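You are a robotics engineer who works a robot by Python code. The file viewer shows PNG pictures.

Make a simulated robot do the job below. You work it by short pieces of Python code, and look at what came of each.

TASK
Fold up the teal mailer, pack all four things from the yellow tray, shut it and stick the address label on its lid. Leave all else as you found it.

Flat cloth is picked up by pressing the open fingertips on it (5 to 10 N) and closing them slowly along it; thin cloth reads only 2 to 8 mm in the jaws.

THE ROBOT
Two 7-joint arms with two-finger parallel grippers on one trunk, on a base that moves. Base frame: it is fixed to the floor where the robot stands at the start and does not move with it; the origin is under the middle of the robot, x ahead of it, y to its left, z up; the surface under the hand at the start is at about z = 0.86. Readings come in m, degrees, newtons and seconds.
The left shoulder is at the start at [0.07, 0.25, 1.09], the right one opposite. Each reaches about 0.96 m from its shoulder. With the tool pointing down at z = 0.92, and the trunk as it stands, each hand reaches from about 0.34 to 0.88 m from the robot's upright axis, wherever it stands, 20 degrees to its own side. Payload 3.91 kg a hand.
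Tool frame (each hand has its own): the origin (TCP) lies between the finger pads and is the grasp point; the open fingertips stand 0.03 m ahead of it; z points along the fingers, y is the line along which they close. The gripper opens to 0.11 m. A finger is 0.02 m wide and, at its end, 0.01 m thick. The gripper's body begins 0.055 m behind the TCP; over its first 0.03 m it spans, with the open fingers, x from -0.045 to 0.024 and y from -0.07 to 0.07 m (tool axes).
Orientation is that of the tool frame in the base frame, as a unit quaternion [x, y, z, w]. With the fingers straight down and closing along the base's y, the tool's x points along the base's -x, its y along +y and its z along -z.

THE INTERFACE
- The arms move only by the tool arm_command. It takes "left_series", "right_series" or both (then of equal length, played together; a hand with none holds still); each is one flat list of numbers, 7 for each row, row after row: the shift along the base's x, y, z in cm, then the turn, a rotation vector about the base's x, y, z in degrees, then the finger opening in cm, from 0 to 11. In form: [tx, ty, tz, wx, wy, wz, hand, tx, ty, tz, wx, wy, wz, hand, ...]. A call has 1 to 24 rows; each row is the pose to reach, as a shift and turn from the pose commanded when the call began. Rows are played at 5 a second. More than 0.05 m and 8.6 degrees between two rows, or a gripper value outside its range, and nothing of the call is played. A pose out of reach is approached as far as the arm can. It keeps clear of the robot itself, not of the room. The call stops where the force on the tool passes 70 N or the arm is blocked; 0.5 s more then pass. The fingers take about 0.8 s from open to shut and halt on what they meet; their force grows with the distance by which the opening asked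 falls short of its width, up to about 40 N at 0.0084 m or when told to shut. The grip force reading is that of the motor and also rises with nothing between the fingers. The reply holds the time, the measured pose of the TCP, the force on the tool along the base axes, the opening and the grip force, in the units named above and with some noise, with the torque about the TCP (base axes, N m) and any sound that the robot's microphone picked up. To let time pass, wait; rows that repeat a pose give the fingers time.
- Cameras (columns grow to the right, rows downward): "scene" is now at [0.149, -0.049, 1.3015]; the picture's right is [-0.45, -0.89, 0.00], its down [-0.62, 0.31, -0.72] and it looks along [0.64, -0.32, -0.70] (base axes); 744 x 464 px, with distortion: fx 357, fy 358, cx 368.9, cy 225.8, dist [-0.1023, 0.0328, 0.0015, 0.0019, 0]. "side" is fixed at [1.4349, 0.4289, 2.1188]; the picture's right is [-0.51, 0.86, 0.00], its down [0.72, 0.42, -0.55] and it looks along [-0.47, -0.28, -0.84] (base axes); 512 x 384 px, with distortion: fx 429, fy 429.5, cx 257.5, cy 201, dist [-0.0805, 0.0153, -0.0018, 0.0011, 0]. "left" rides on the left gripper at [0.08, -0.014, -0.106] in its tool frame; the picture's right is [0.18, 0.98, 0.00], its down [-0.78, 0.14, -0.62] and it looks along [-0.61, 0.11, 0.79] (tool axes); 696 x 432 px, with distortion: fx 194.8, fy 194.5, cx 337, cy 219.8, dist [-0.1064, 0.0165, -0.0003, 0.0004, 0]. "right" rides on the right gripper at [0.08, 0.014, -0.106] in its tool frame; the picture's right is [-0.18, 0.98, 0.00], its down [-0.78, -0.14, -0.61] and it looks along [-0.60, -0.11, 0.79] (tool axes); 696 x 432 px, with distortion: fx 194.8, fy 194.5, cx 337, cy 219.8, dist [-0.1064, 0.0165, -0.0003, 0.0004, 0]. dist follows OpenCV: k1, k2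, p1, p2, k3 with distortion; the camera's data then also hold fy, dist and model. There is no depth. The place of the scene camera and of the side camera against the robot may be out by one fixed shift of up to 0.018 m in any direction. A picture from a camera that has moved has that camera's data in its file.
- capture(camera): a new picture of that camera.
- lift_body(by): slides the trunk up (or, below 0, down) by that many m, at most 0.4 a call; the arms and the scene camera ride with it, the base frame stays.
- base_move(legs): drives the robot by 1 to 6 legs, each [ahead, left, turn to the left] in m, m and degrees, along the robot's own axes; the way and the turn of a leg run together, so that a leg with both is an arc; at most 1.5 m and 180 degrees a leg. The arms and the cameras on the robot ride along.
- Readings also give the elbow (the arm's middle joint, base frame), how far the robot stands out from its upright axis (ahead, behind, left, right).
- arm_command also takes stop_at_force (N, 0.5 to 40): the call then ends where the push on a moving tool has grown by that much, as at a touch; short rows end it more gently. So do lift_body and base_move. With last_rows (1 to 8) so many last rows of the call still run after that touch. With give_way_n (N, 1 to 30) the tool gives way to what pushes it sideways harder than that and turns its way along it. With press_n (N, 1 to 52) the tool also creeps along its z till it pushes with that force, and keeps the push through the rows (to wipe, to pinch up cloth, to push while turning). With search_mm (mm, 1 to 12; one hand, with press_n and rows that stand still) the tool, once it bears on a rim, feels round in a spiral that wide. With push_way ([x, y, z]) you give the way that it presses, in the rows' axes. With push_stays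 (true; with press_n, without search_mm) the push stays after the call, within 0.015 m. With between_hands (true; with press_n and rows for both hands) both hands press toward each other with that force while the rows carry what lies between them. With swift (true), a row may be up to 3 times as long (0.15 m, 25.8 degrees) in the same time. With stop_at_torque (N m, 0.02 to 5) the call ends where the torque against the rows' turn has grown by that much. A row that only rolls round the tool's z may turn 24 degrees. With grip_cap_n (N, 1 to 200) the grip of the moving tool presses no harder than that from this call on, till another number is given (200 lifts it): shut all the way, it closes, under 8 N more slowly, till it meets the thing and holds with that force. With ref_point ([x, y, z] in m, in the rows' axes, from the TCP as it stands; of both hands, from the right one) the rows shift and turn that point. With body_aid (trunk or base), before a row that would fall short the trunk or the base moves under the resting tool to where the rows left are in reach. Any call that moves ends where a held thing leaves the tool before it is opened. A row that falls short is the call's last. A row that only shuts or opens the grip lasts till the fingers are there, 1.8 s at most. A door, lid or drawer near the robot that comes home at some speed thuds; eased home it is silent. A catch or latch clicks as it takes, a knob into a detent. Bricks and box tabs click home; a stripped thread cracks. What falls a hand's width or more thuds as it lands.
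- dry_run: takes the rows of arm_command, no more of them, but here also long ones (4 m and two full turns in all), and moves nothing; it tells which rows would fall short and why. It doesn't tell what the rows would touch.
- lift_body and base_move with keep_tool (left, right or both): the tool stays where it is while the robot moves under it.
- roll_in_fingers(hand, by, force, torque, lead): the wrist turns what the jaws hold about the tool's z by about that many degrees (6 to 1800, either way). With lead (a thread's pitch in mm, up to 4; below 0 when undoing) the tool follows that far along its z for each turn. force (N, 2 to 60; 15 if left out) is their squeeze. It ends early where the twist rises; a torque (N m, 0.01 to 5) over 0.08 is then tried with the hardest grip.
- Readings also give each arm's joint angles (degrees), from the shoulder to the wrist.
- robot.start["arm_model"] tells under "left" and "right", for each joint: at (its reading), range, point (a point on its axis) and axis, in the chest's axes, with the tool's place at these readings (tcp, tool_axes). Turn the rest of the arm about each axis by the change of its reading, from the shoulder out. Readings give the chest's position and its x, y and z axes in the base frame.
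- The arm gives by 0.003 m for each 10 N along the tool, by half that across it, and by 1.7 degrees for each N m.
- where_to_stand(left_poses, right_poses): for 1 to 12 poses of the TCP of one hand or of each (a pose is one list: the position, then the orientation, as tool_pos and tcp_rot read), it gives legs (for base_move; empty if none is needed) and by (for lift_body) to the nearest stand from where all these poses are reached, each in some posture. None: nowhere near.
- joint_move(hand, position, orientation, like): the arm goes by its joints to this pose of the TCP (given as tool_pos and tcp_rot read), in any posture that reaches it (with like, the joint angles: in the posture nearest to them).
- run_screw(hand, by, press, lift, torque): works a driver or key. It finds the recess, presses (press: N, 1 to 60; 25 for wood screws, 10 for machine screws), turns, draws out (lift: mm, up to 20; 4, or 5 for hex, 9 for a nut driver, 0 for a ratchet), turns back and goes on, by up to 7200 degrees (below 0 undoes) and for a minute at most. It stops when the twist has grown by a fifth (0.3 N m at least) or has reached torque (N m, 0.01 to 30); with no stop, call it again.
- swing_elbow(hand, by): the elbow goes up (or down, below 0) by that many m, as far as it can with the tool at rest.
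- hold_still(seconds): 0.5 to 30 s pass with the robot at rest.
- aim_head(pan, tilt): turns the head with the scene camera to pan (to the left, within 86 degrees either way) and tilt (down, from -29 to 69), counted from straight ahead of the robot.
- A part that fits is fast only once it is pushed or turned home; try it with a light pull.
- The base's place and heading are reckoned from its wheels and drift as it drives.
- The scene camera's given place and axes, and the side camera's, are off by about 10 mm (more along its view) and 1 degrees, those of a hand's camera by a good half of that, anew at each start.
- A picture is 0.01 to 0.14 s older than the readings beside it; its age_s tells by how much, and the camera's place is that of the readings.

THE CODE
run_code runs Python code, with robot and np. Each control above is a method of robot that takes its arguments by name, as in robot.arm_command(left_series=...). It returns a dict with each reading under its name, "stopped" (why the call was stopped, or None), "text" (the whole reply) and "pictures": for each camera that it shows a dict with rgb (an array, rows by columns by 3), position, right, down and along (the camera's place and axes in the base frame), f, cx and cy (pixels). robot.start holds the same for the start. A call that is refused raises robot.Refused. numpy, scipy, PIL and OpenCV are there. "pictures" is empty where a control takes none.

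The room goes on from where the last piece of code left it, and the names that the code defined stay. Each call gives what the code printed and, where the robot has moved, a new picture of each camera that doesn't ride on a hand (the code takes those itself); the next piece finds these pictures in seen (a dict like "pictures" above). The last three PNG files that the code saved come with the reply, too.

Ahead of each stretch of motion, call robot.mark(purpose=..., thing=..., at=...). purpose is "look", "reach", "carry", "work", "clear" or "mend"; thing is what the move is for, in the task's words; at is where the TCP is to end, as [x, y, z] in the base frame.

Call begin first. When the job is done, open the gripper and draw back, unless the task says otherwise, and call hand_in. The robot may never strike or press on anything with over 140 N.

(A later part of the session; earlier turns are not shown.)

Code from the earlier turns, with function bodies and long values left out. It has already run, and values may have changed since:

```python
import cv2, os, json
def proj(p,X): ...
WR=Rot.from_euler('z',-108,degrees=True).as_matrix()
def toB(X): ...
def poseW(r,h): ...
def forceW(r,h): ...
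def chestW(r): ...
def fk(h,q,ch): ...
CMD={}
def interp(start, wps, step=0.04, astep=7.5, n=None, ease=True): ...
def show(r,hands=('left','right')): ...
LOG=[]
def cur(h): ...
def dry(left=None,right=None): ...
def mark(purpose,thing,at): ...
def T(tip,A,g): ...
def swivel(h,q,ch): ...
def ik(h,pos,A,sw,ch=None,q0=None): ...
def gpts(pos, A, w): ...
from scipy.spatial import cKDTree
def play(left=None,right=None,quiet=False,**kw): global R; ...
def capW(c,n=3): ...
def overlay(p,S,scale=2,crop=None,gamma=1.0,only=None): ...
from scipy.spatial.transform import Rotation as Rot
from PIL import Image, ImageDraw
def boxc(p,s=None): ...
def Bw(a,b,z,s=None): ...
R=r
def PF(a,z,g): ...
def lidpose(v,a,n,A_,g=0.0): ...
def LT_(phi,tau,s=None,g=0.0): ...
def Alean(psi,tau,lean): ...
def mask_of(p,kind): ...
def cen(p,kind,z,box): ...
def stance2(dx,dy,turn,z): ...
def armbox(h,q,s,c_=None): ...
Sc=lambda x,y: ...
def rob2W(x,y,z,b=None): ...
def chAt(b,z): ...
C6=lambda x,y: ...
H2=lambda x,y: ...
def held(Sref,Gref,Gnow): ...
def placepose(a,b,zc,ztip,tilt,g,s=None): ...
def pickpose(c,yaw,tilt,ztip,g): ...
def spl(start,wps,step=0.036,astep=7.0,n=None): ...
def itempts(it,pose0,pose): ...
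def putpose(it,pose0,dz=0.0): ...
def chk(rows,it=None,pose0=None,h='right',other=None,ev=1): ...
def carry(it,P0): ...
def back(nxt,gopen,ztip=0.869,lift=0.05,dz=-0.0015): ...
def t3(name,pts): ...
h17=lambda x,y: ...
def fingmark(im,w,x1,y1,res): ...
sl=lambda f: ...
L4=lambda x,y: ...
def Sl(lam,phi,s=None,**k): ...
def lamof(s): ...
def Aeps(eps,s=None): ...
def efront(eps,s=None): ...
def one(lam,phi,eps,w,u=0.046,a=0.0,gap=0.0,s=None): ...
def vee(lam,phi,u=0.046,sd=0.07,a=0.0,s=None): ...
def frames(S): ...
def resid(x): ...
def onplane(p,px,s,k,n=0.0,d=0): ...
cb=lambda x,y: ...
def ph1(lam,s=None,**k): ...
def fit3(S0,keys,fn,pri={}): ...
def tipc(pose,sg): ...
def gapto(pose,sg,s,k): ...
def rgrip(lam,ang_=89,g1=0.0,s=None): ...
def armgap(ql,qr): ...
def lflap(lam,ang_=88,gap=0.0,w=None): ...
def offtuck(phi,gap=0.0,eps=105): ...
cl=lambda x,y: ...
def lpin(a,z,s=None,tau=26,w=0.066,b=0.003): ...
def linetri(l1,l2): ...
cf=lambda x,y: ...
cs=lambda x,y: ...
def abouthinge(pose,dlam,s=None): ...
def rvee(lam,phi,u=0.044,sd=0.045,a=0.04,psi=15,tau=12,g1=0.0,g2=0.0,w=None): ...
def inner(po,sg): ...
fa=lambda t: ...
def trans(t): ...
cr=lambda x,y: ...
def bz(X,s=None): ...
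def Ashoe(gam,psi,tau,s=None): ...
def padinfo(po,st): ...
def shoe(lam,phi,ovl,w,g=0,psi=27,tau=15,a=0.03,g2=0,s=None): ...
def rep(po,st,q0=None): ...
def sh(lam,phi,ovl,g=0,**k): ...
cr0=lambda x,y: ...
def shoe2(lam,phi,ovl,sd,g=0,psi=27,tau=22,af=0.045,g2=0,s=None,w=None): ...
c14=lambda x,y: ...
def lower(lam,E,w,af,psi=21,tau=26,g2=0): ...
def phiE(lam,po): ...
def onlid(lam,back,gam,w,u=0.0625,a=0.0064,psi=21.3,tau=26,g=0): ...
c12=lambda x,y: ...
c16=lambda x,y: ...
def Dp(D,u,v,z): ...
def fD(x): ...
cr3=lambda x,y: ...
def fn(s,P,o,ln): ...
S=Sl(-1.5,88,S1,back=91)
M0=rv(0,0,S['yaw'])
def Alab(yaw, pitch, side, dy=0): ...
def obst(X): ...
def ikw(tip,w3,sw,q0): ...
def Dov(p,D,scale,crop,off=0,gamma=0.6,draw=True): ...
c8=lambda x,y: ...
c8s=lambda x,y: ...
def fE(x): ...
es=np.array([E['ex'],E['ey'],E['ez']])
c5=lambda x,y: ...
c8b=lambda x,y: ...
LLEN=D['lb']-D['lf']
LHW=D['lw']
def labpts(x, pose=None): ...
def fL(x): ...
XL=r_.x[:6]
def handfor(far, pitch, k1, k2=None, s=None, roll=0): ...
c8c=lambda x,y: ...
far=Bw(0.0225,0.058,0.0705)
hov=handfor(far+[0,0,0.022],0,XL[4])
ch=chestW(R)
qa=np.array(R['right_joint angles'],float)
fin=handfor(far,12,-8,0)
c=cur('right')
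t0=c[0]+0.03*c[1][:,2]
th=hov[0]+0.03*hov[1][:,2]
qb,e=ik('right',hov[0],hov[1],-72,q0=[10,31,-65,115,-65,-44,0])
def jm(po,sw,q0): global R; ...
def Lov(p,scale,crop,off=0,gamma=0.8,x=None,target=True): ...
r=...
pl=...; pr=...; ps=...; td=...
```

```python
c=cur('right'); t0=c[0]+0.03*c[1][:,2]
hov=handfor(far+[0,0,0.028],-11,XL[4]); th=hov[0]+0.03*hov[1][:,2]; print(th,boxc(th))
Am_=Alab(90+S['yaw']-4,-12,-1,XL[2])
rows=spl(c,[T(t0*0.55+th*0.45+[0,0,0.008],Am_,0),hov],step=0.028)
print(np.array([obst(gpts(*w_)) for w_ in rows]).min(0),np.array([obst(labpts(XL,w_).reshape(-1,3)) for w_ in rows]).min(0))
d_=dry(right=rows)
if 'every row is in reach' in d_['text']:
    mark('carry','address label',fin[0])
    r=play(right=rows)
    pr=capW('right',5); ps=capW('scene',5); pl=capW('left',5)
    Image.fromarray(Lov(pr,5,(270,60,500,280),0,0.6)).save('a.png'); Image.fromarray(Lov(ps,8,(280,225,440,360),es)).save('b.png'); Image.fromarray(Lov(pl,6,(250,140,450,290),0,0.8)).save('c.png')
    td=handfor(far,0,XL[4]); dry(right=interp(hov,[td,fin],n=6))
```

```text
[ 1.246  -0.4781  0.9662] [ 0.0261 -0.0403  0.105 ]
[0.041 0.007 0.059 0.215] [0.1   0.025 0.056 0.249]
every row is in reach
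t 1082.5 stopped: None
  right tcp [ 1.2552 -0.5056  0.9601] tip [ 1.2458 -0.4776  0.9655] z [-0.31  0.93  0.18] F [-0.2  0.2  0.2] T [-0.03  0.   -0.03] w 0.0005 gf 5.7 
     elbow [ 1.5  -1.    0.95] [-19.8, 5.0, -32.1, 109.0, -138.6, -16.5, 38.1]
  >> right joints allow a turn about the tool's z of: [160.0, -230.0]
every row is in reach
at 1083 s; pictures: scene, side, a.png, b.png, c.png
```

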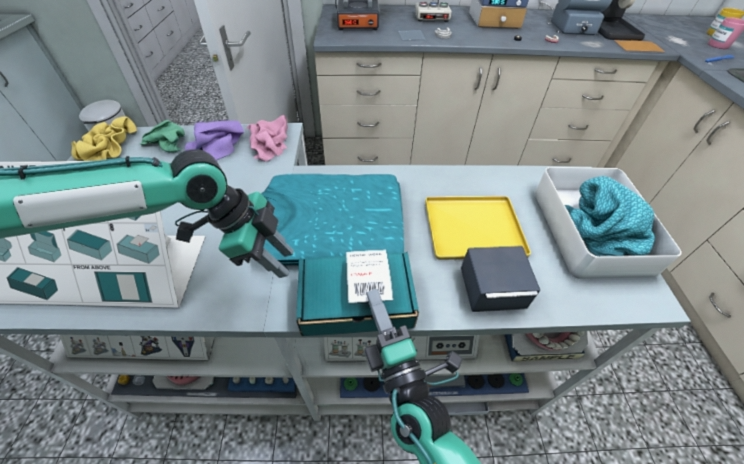

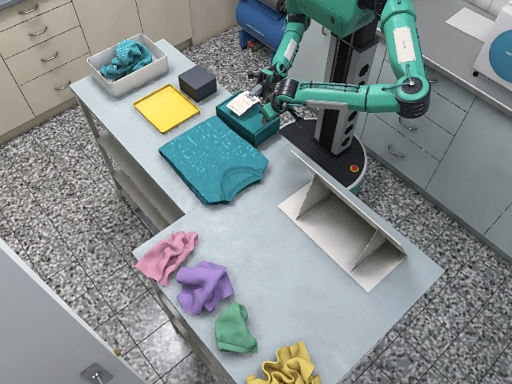

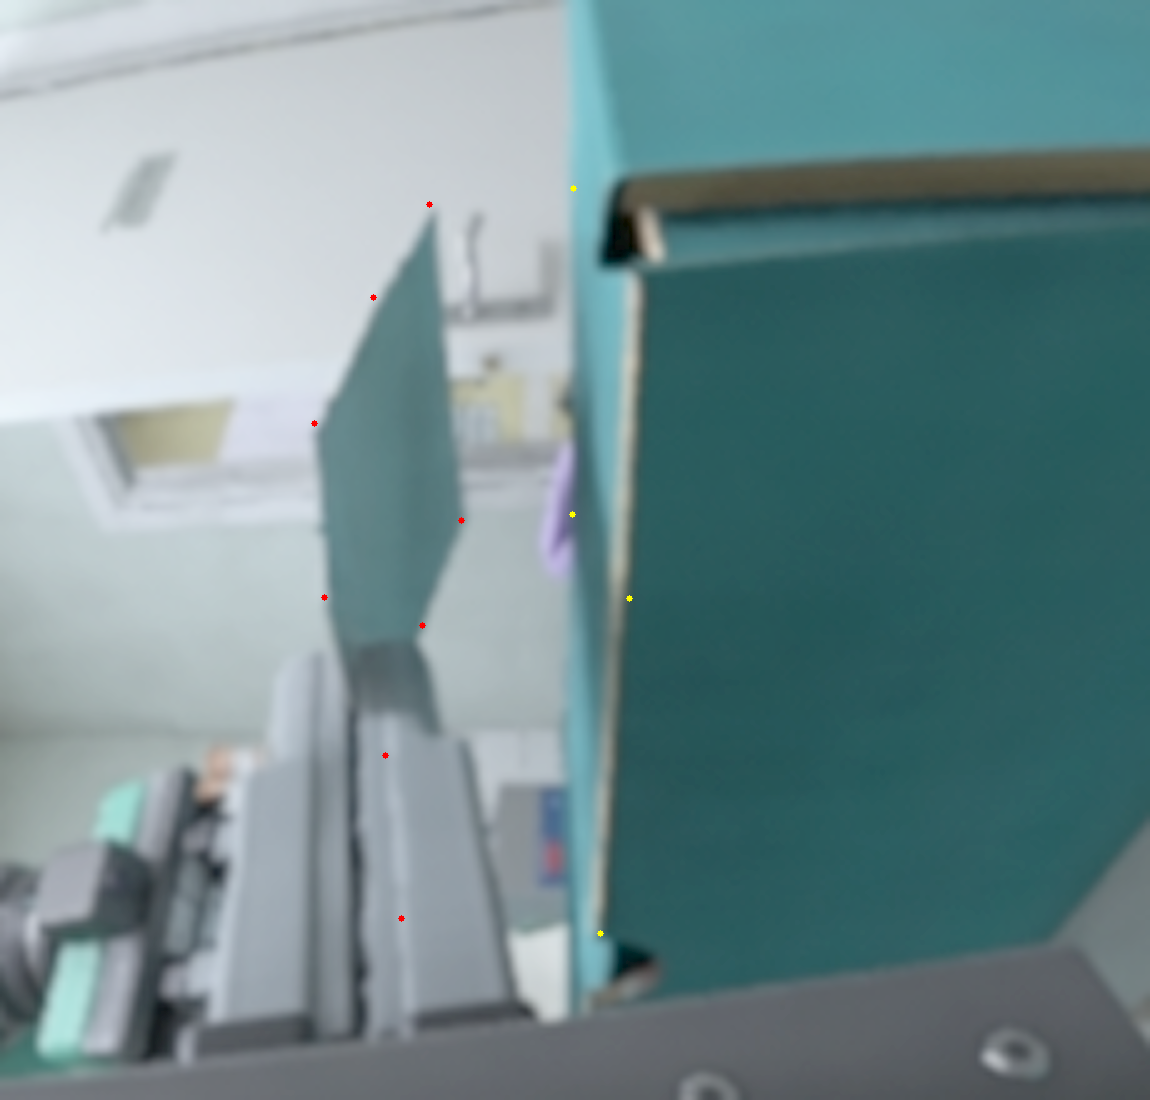

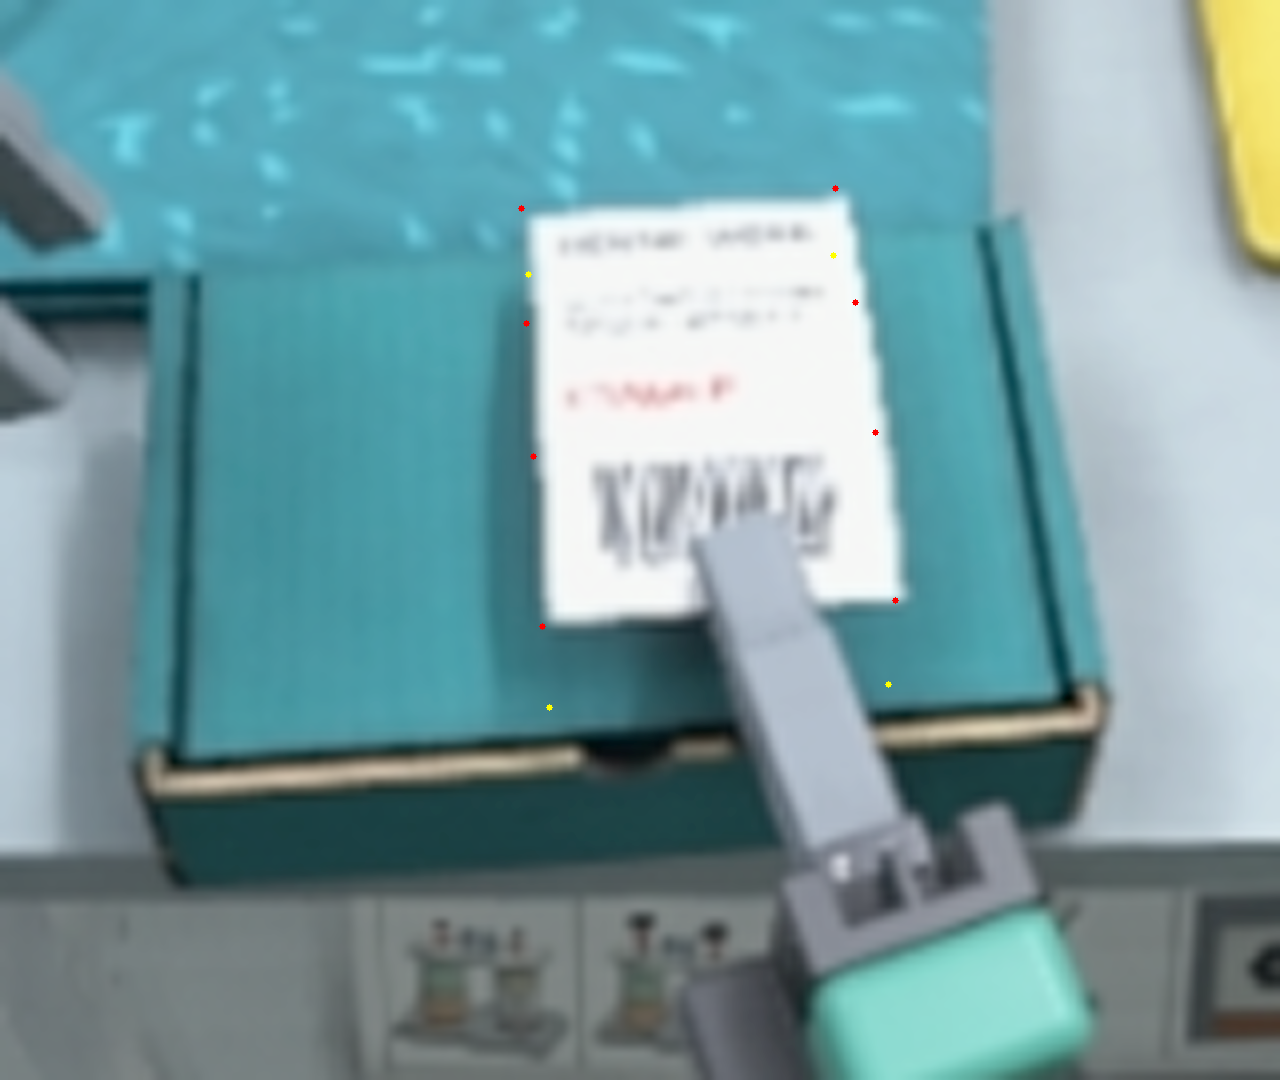

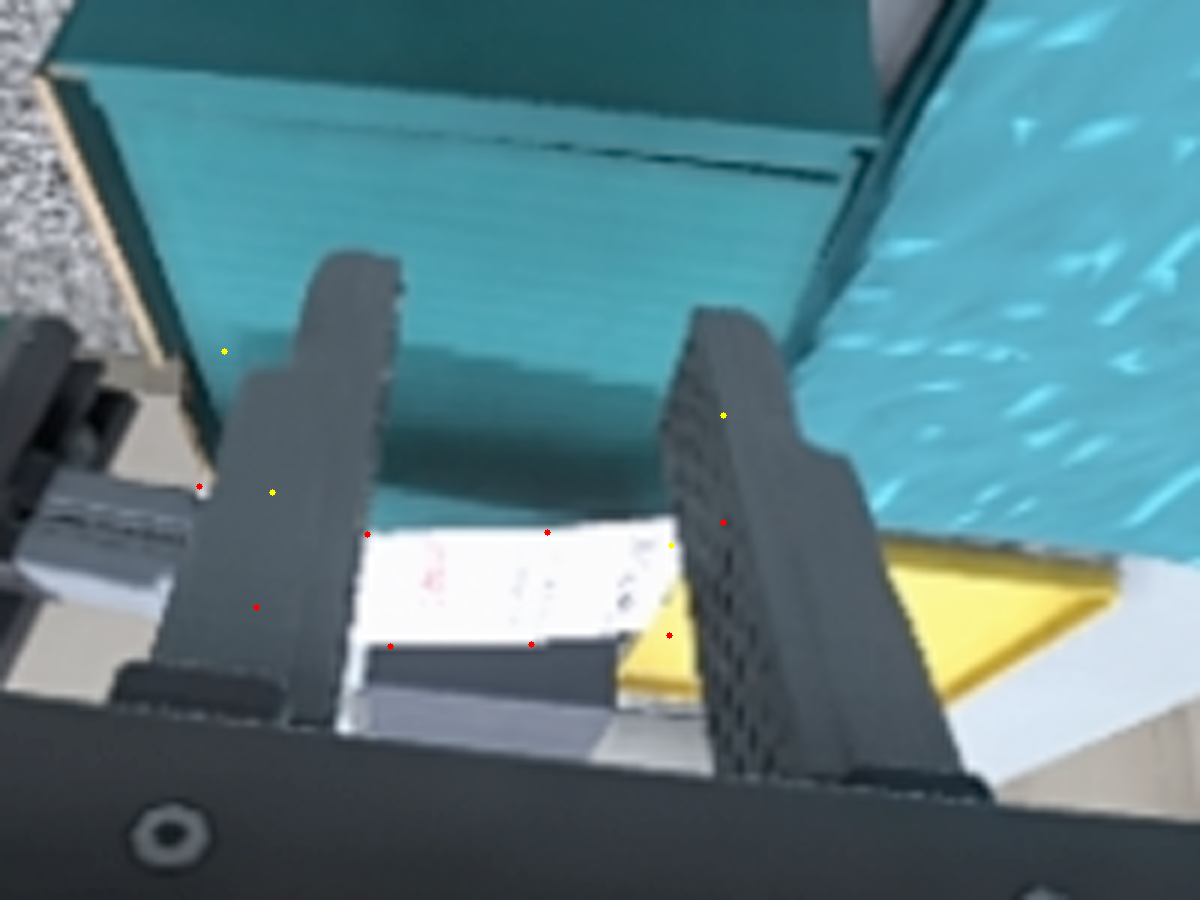

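```python
far=Bw(0.0205,0.0580,0.0700)
def layrow(pitch,ztip):
    from scipy.optimize import brentq
    k=brentq(lambda k1: boxc((lambda w_:w_[0]+0.03*w_[1][:,2])(handfor(far,pitch,k1,1.0)))[2]-ztip,-25,30); return handfor(far,pitch,k,1.0)
rr=[handfor(far+[0,0,0.024],-9.5,XL[4]),handfor(far+[0,0,0.015],-6,XL[4]),handfor(far+[0,0,0.007],-2.5,XL[4]),handfor(far+[0,0,0.002],0.5,XL[4]),layrow(3.5,0.095),layrow(6.5,0.090),layrow(9.5,0.0855),layrow(11.3,0.0822),layrow(12,0.081)]
for w_ in rr: print(boxc(w_[0]+0.03*w_[1][:,2]).round(4),w_[1][:,2].round(2))
AL=Rot.from_rotvec(M0[:,1]*np.radians(-4)).as_matrix()@Aeps(90)
lh=T(Bw(0.0215,0.040,0.092),AL,0.004); l0=cur('left'); print(l0[2])
lr=spl(l0,[T(Bw(-0.03,0.036,0.122),Rot.from_rotvec(M0[:,1]*np.radians(-12)).as_matrix()@Aeps(90),0.016),lh],n=len(rr))
gs=[0.036,0.031,0.026,0.021,0.016,0.012,0.008,0.004,0.004]; lr=[(a,b,g) for (a,b,_),g in zip(lr,gs)]
for a_,b_ in zip(lr,rr):
    G=cKDTree(gpts(*a_)); print(boxc(a_[0]+0.03*a_[1][:,2]).round(3),round(G.query(gpts(*b_))[0].min(),3),ik('left',a_[0],a_[1],5)[0].round(0))
dry(left=lr,right=rr)
```

```text
[ 0.0241 -0.04    0.1031] [-0.31  0.94  0.16]
[ 0.0241 -0.0393  0.1   ] [-0.31  0.95  0.1 ]
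[ 0.0241 -0.0382  0.0979] [-0.31  0.95  0.04]
[ 0.0241 -0.037   0.0979] [-0.31  0.95 -0.01]
[ 0.0241 -0.0377  0.095 ] [-0.31  0.95 -0.06]
[ 0.0241 -0.0393  0.09  ] [-0.31  0.94 -0.11]
[ 0.0241 -0.0402  0.0855] [-0.31  0.94 -0.16]
[ 0.0241 -0.0406  0.0822] [-0.31  0.93 -0.19]
[ 0.0241 -0.0407  0.081 ] [-0.31  0.93 -0.2 ]
0.036
[-0.111  0.018  0.124] 0.122 [ 79.  49. -99. 110.  91. -56. -33.]
[-0.091  0.024  0.123] 0.103 [  81.   45. -100.  109.   88.  -58.  -26.]
[-0.071  0.029  0.123] 0.086 [  82.   41. -100.  108.   86.  -60.  -20.]
[-0.052  0.033  0.122] 0.072 [  82.   36. -101.  106.   84.  -62.  -16.]
[-0.033  0.036  0.122] 0.064 [  83.   32. -101.  104.   83.  -65.  -13.]
[-0.015  0.038  0.118] 0.06 [  83.   28. -101.  101.   83.  -68.  -11.]
[0.003 0.039 0.107] 0.058 [  82.   24. -102.   98.   82.  -70.  -10.]
[0.016 0.04  0.097] 0.057 [  82.   21. -102.   96.   81.  -71.   -9.]
[0.021 0.04  0.092] 0.057 [  81.   19. -102.   94.   81.  -72.   -9.]
right hand would fall short: row 5, 6, 7, 8, 9 (row 5: the arm would meet the robot's body; short by 0.002 m and 3.0 degrees; another posture of the arm reaches the last pose; with body_aid the robot looks for a place from which the rows are in reach)
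at 1083 s; pictures: scene, side
```

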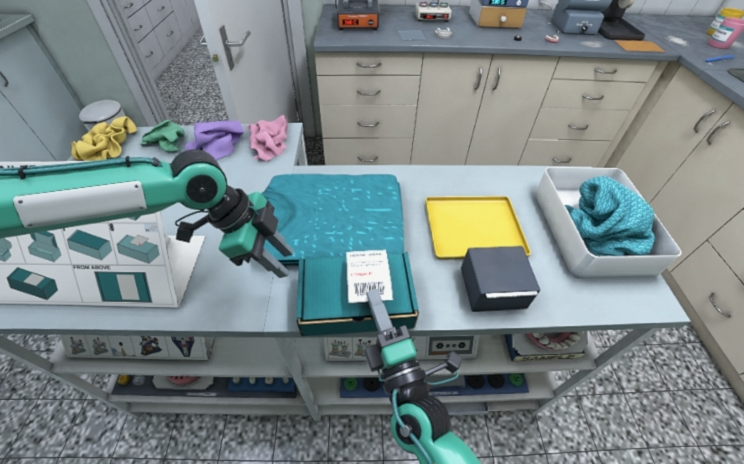

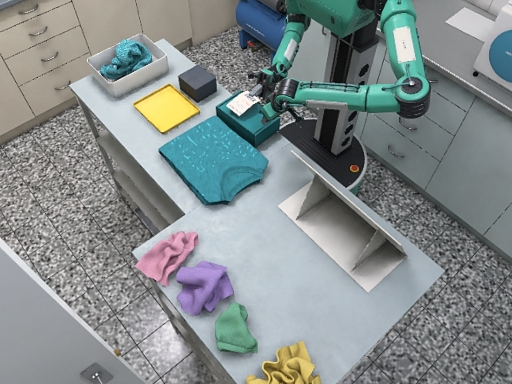

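```python
print(swivel('right',np.array(R['right_joint angles'],float),chestW(R)))
r=robot.swing_elbow(hand='right',by=0.06); R=r; LOG.append(r); show(r,('right',))
print(swivel('right',np.array(R['right_joint angles'],float),chestW(R)))
dry(left=lr,right=rr)
```

```text
-101.55940019319759
t 1084.6 stopped: None
  right tcp [ 1.2557 -0.5051  0.9602] tip [ 1.2464 -0.4771  0.9658] z [-0.31  0.93  0.19] F [1.3 0.3 0. ] T [-0.    0.01 -0.01] w 0.0005 gf 5.7 
     elbow [ 1.67 -0.73  1.01] [25.5, 30.4, -90.1, 108.8, -80.3, -68.7, 13.2]
-36.93887475816599
every row is in reach
at 1085 s; pictures: scene, side
```

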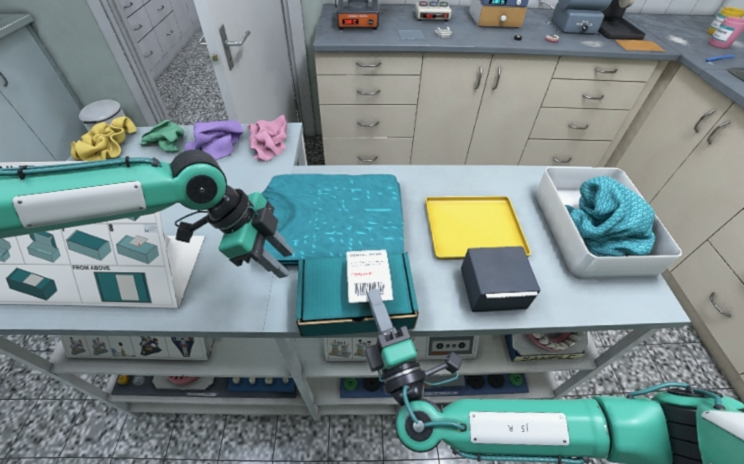

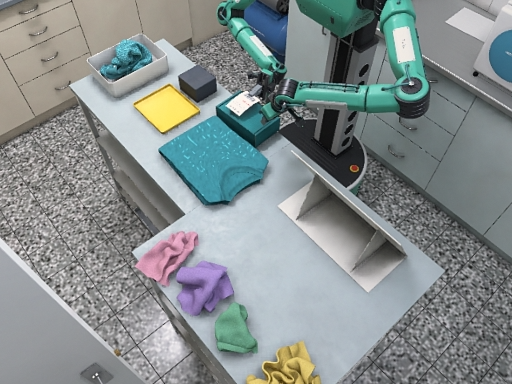

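```python
mark('carry','address label',rr[-1][0])
r=play(left=lr,right=rr)
pr=capW('right',5); ps=capW('scene',5); pl=capW('left',5)
xf=XL.copy(); xf[4]=-7.5; xf[5]=1
Image.fromarray(Lov(pr,5,(270,60,500,280),0,0.6,xf)).save('a.png'); Image.fromarray(Lov(ps,8,(280,225,440,360),es,0.8,xf)).save('b.png'); Image.fromarray(Lov(pl,4,(140,40,480,290),0,0.8,xf)).save('c.png')
```

```text
t 1087.7 stopped: None
  left tcp [ 1.2355 -0.3975  0.9828] tip [ 1.2376 -0.3972  0.9529] z [ 0.07  0.01 -1.  ] F [ 0.5 -0.4  0.5] T [-0.02  0.   -0.01] w 0.006 gf 0.1 
     elbow [ 0.88 -0.49  1.27] [83.0, 19.4, -104.3, 95.2, 81.8, -70.1, -7.5]
  right tcp [ 1.2522 -0.5065  0.9479] tip [ 1.2429 -0.4786  0.942 ] z [-0.31  0.93 -0.2 ] F [0.5 0.5 0.1] T [ 0.01 -0.01  0.02] w 0.0005 gf 6.2 
     elbow [ 1.68 -0.73  1.01] [25.2, 31.1, -85.5, 118.0, -50.6, -65.9, -1.0]
  >> left joints allow a turn about the tool's z of: [160.0, -180.0]
  >> right joints allow a turn about the tool's z of: [260.0, -220.0]
at 1088 s; pictures: scene, side, a.png, b.png, c.png
```

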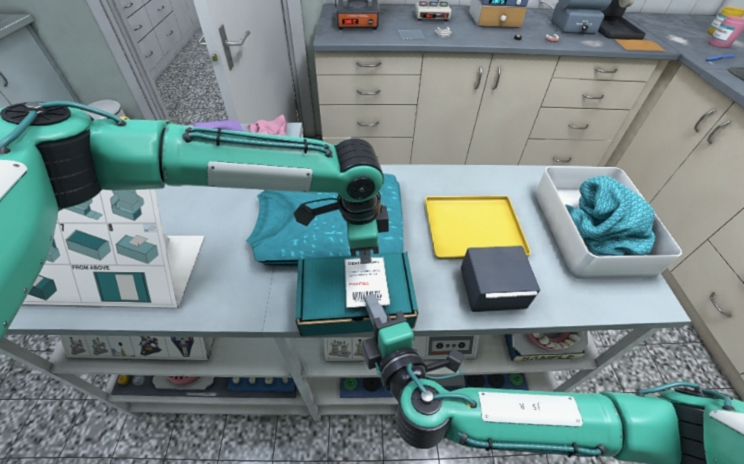

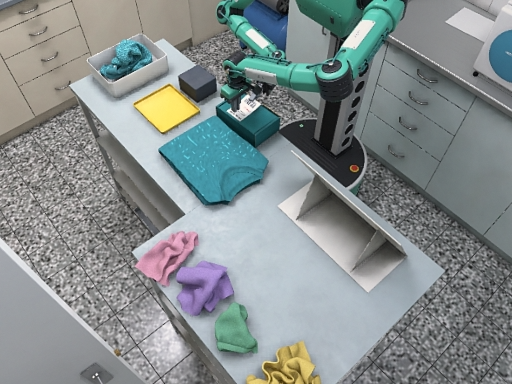

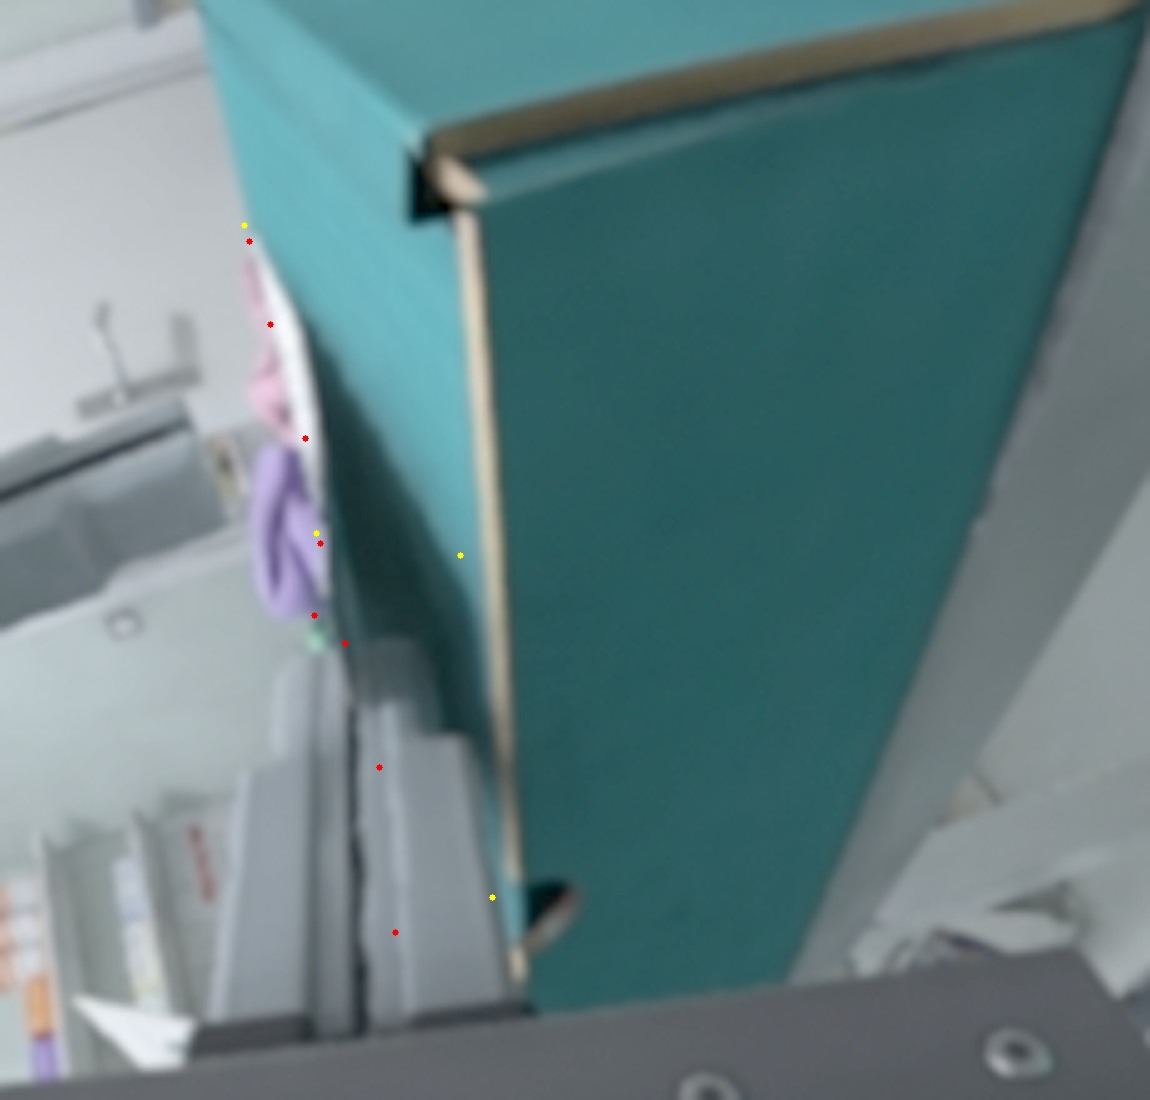

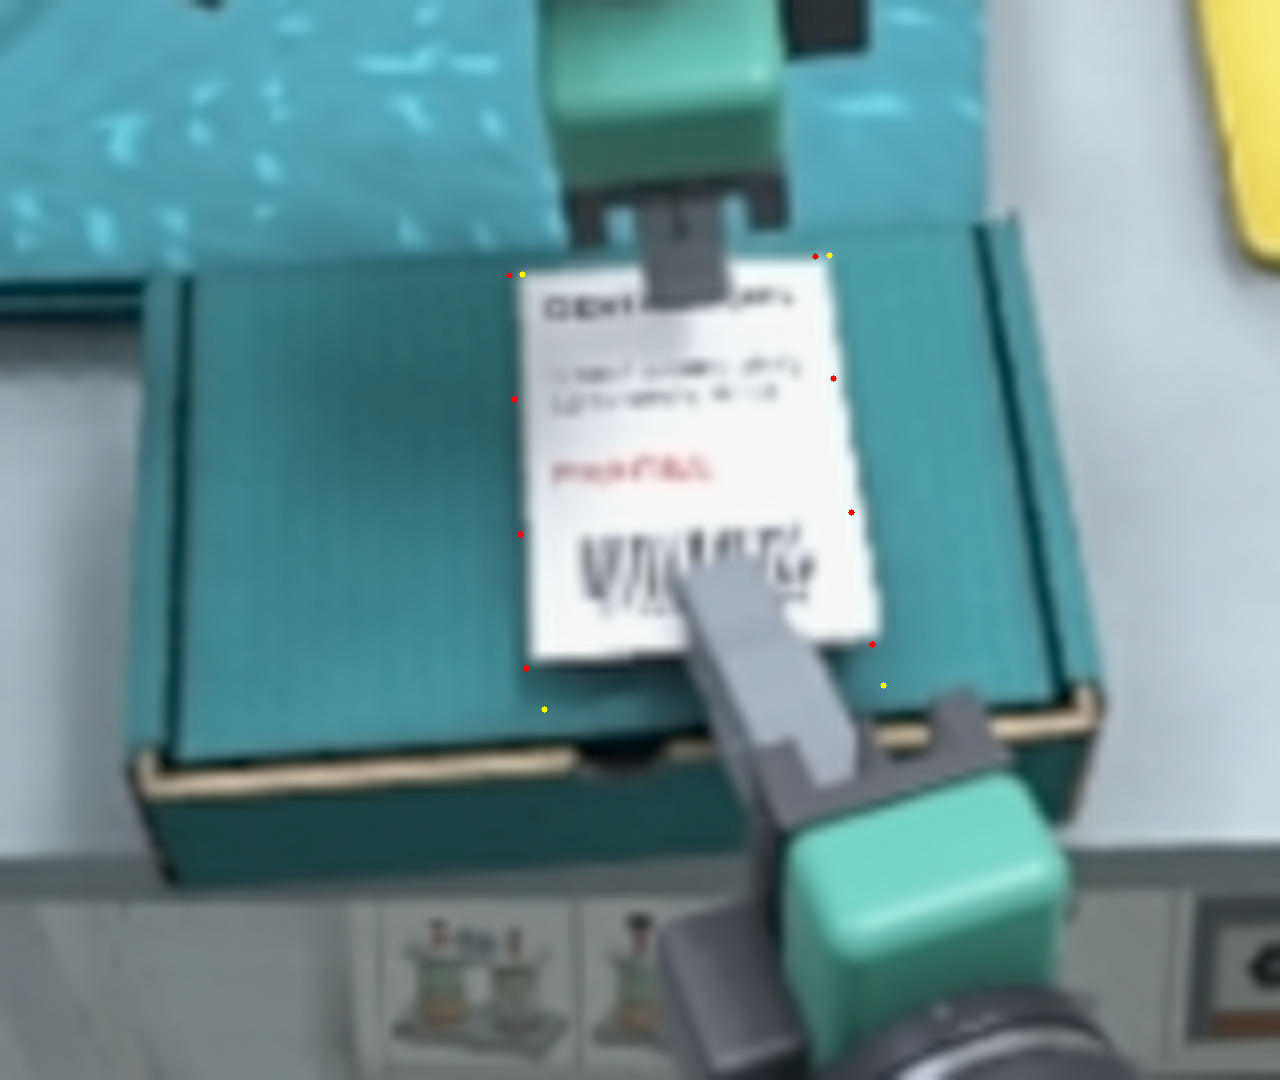

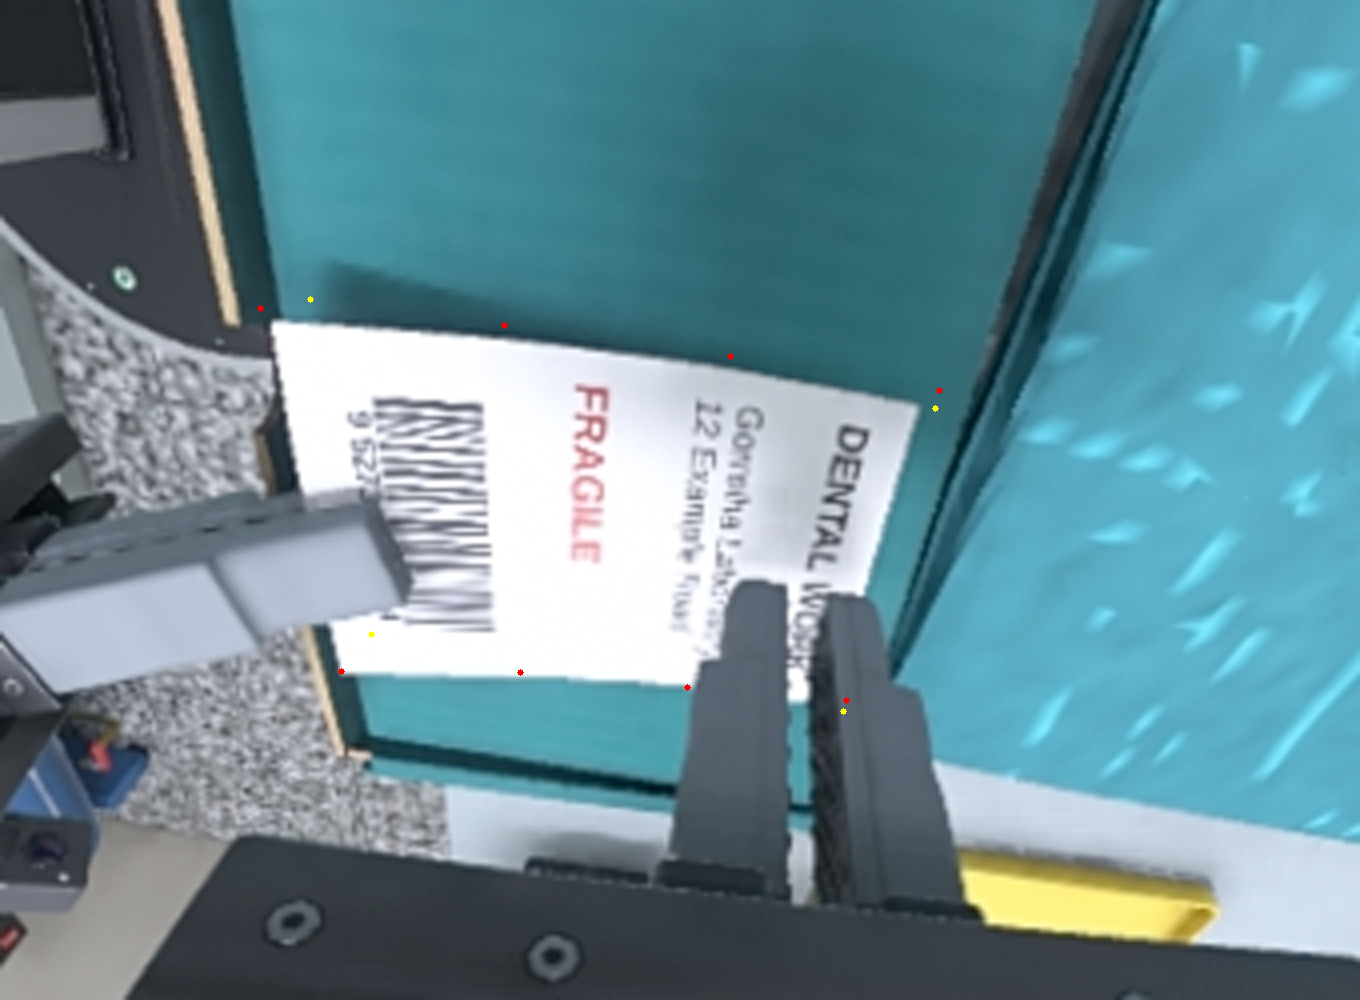

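```python
mark('work','address label',T(Bw(0.0215,0.039,0.070),AL,0)[0])
r=play(left=[T(Bw(0.0215,0.039,z),AL,0.004) for z in (0.083,0.076,0.0715)],quiet=True)
r=play(left=[cur('left')]*5,press_n=7,push_way=[0,0,-1],push_stays=True); show(r,('right',))
pr=capW('right',5); ps=capW('scene',5); pl=capW('left',5)
Image.fromarray(overlay(pr,None,5,(270,60,500,280),0.6)).save('a.png'); Image.fromarray(overlay(ps,None,8,(280,225,440,360),0.8)).save('b.png'); Image.fromarray(overlay(pl,None,4,(110,40,450,290),0.8)).save('c.png')
```

```text
t 1089.8 stopped: None
  left tcp [ 1.2368 -0.3976  0.9608] tip [ 1.2388 -0.3974  0.9309] z [ 0.07  0.01 -1.  ] F [-1.1 -0.7  7.4] T [ 0.04  0.09 -0.01] w 0.0039 gf 0.0 
     elbow [ 0.88 -0.49  1.27] [81.1, 18.9, -105.1, 93.9, 80.1, -69.0, -7.7]
  >> left joints allow a turn about the tool's z of: [160.0, -180.0]
t 1089.8 stopped: None
  right tcp [ 1.2522 -0.5064  0.9479] tip [ 1.2428 -0.4786  0.942 ] z [-0.31  0.93 -0.2 ] F [-0.1  1.1  0.1] T [ 0.02  0.03 -0.05] w 0.0005 gf 6.0 
     elbow [ 1.68 -0.73  1.01] [25.2, 31.1, -85.4, 117.9, -50.6, -65.9, -0.9]
  >> left joints allow a turn about the tool's z of: [160.0, -180.0]
at 1090 s; pictures: scene, side, a.png, b.png, c.png
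```

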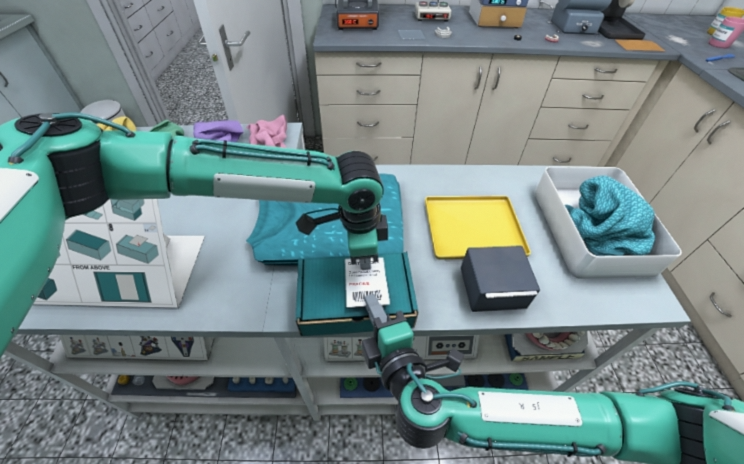

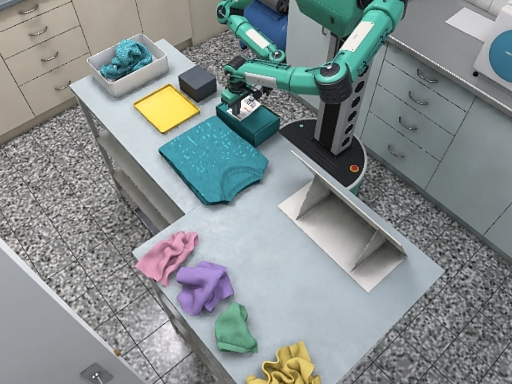

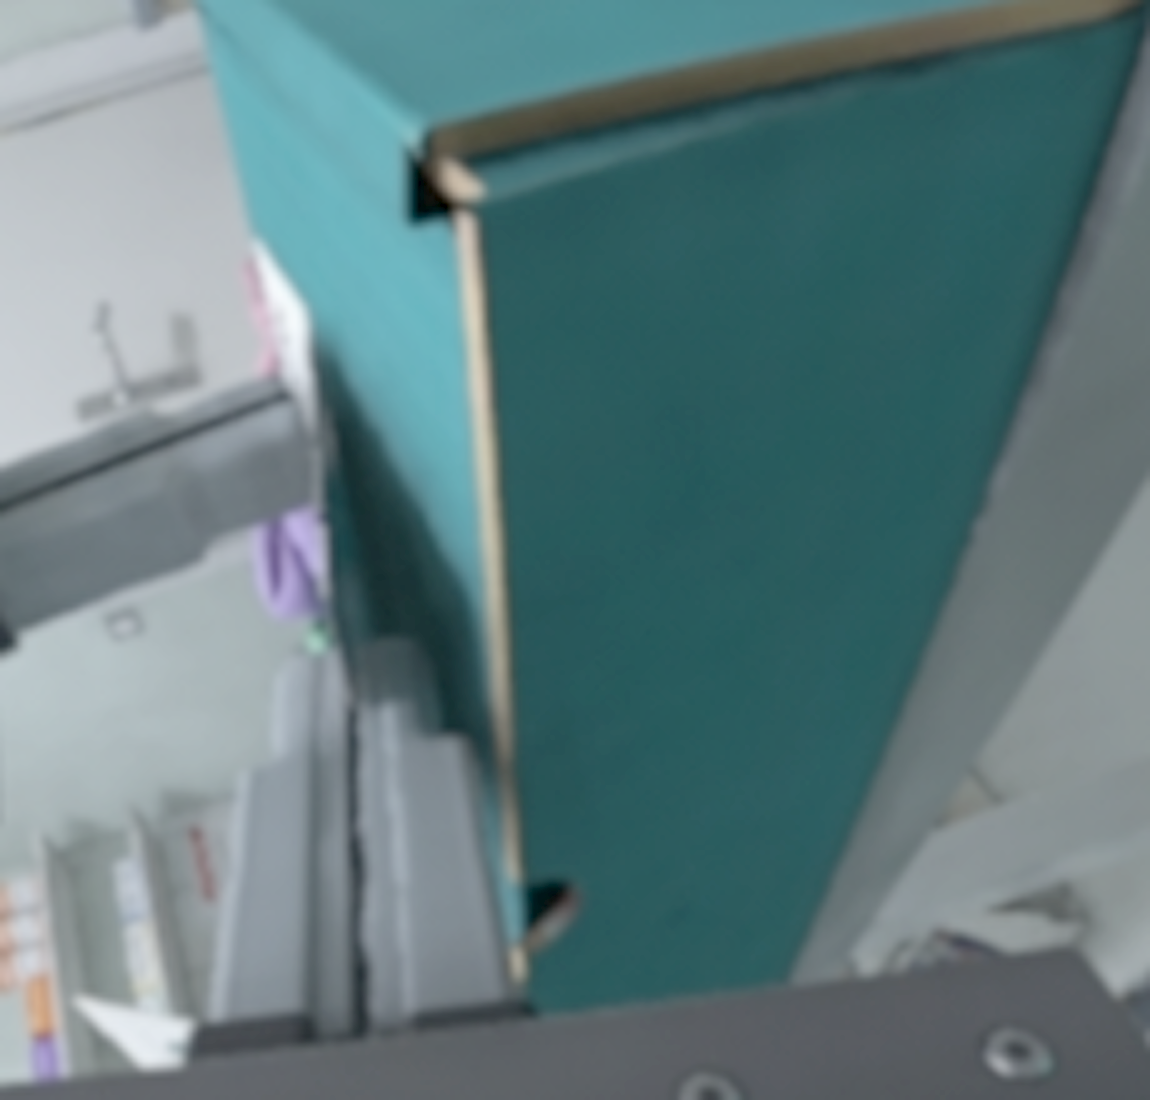

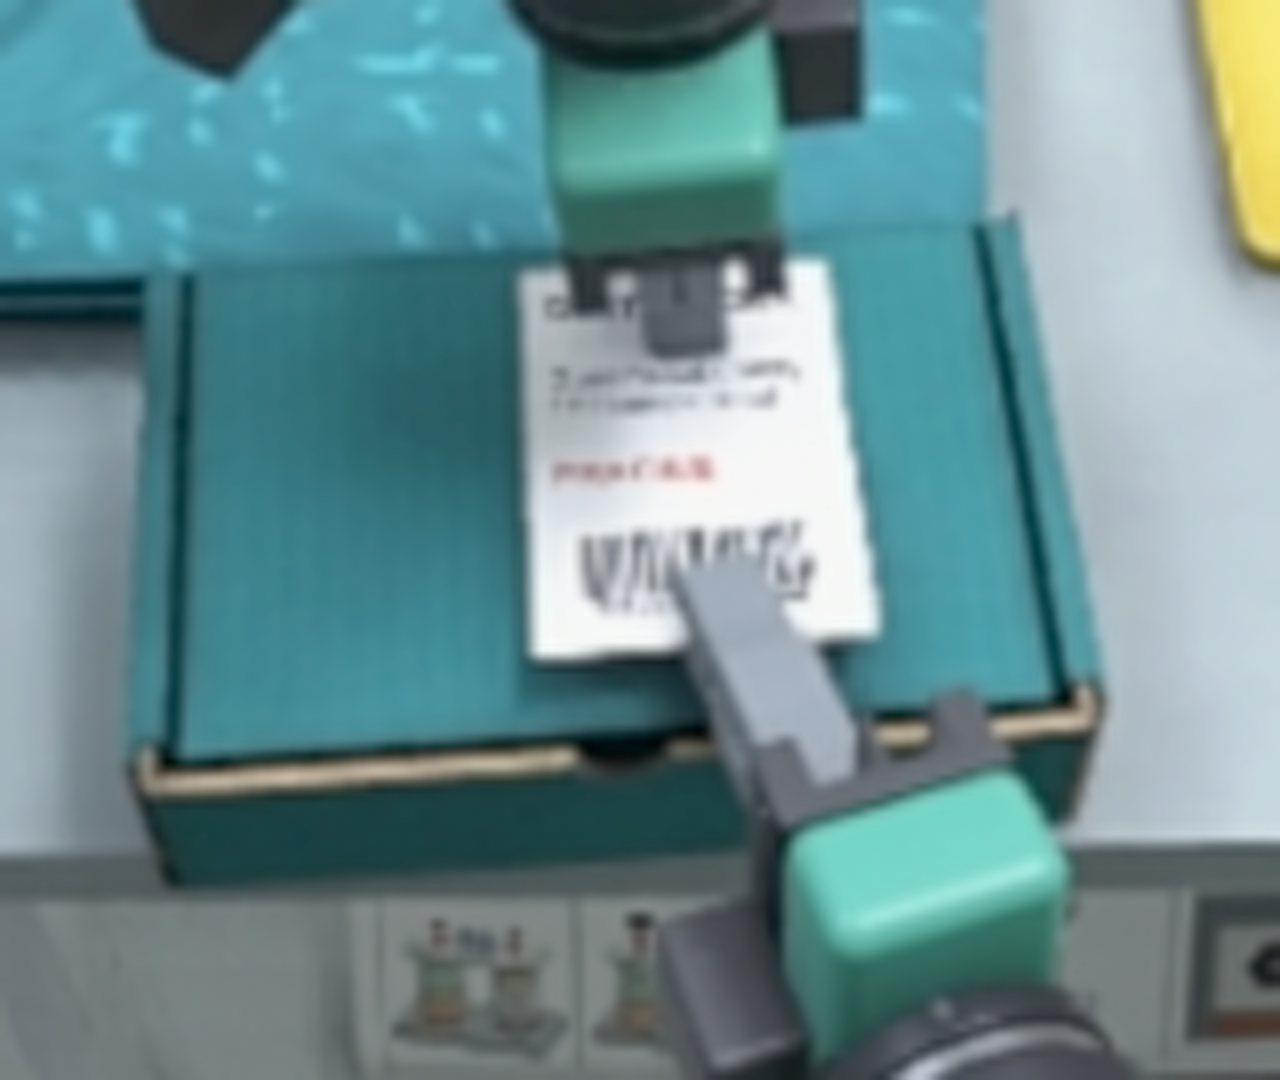

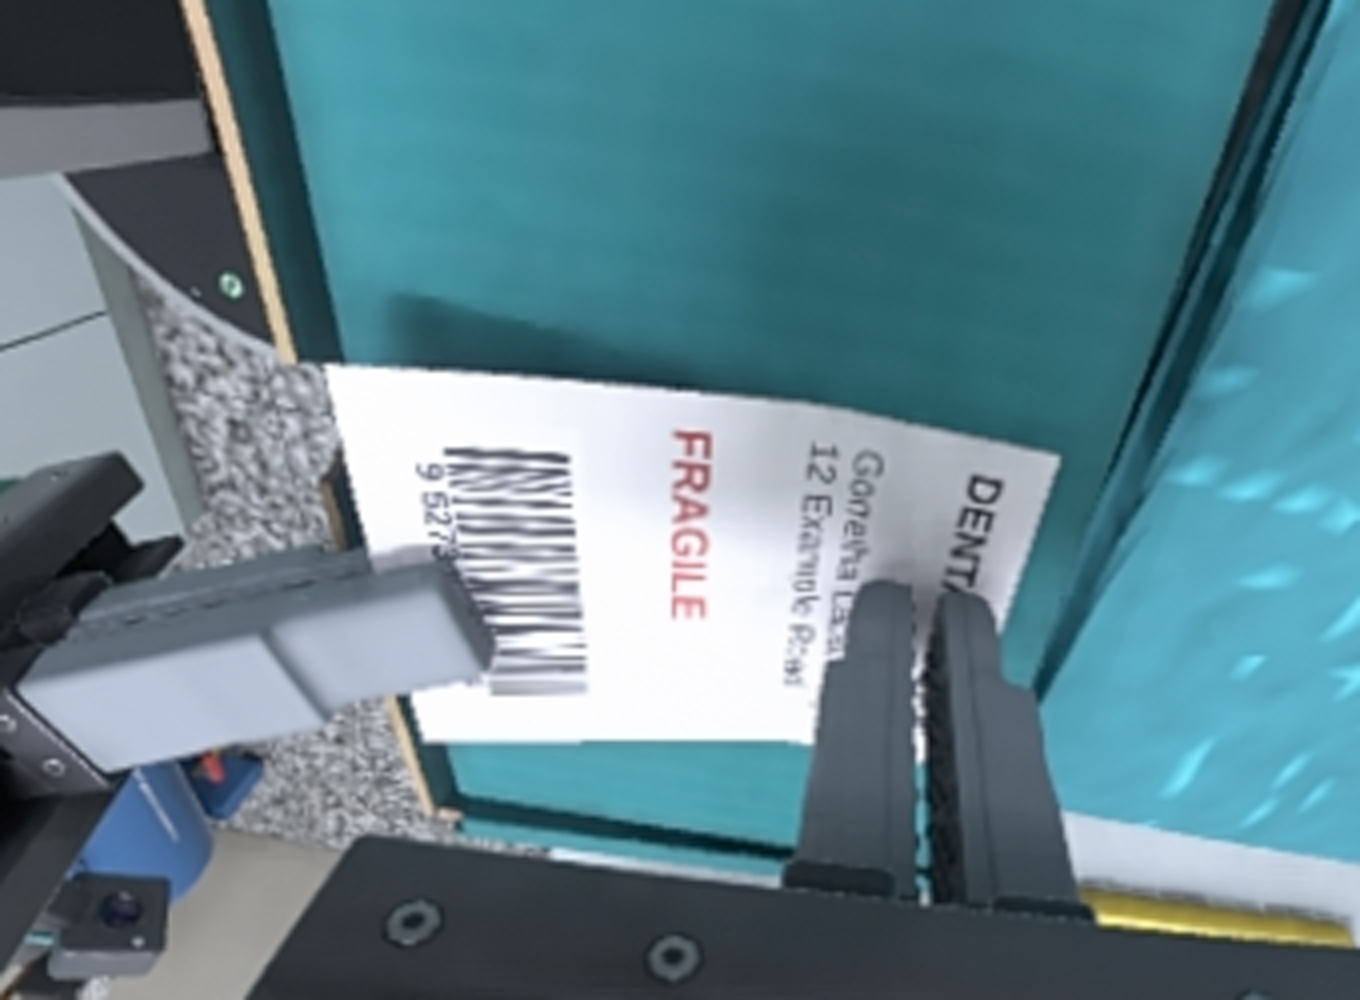

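```python
c=cur('right'); zt=c[1][:,2]; upv=-c[1][:,1]
mark('clear','address label',c[0]-0.085*zt+[0.01,0,0.005])
r=play(right=[(c[0]+upv*0.0025,c[1],0.005),(c[0]+upv*0.005,c[1],0.010)],quiet=True); print(r['right_width'],forceW(r,'right'))
r=play(right=[(c[0]+upv*0.005-zt*d,c[1],0.010) for d in (0.005,0.011,0.017,0.024)],stop_at_force=5,quiet=True); print(r['stopped'],r['right_width'],forceW(r,'right'))
show(r)
pr=capW('right',5); ps=capW('scene',5); pl=capW('left',5)
Image.fromarray(overlay(pr,None,5,(270,60,500,280),0.6)).save('a.png'); Image.fromarray(overlay(ps,None,8,(280,225,440,360),0.8)).save('b.png'); Image.fromarray(overlay(pl,None,4,(110,40,450,290),0.8)).save('c.png')
```

```text
0.0104 [-0.1593 -0.1569  0.3   ]
None 0.0104 [ 0.1545 -0.4755  0.2   ]
t 1091.9 stopped: None
  left tcp [ 1.2368 -0.3976  0.9608] tip [ 1.2388 -0.3973  0.9309] z [ 0.07  0.01 -1.  ] F [-0.4 -0.9  6.2] T [-0.   0.1  0. ] w 0.0039 gf 0.0 
     elbow [ 0.88 -0.49  1.27] [81.0, 18.8, -105.1, 93.8, 80.0, -68.9, -7.7]
  right tcp [ 1.2612 -0.5255  0.9572] tip [ 1.2519 -0.4976  0.9513] z [-0.31  0.93 -0.2 ] F [ 0.2 -0.5  0.2] T [ 0.04 -0.02 -0.03] w 0.0104 gf 0.1 
     elbow [ 1.69 -0.74  1.02] [24.4, 32.9, -86.6, 121.5, -51.6, -67.9, -1.6]
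  >> right joints allow a turn about the tool's z of: [270.0, -220.0]
at 1092 s; pictures: scene, side, a.png, b.png, c.png
```

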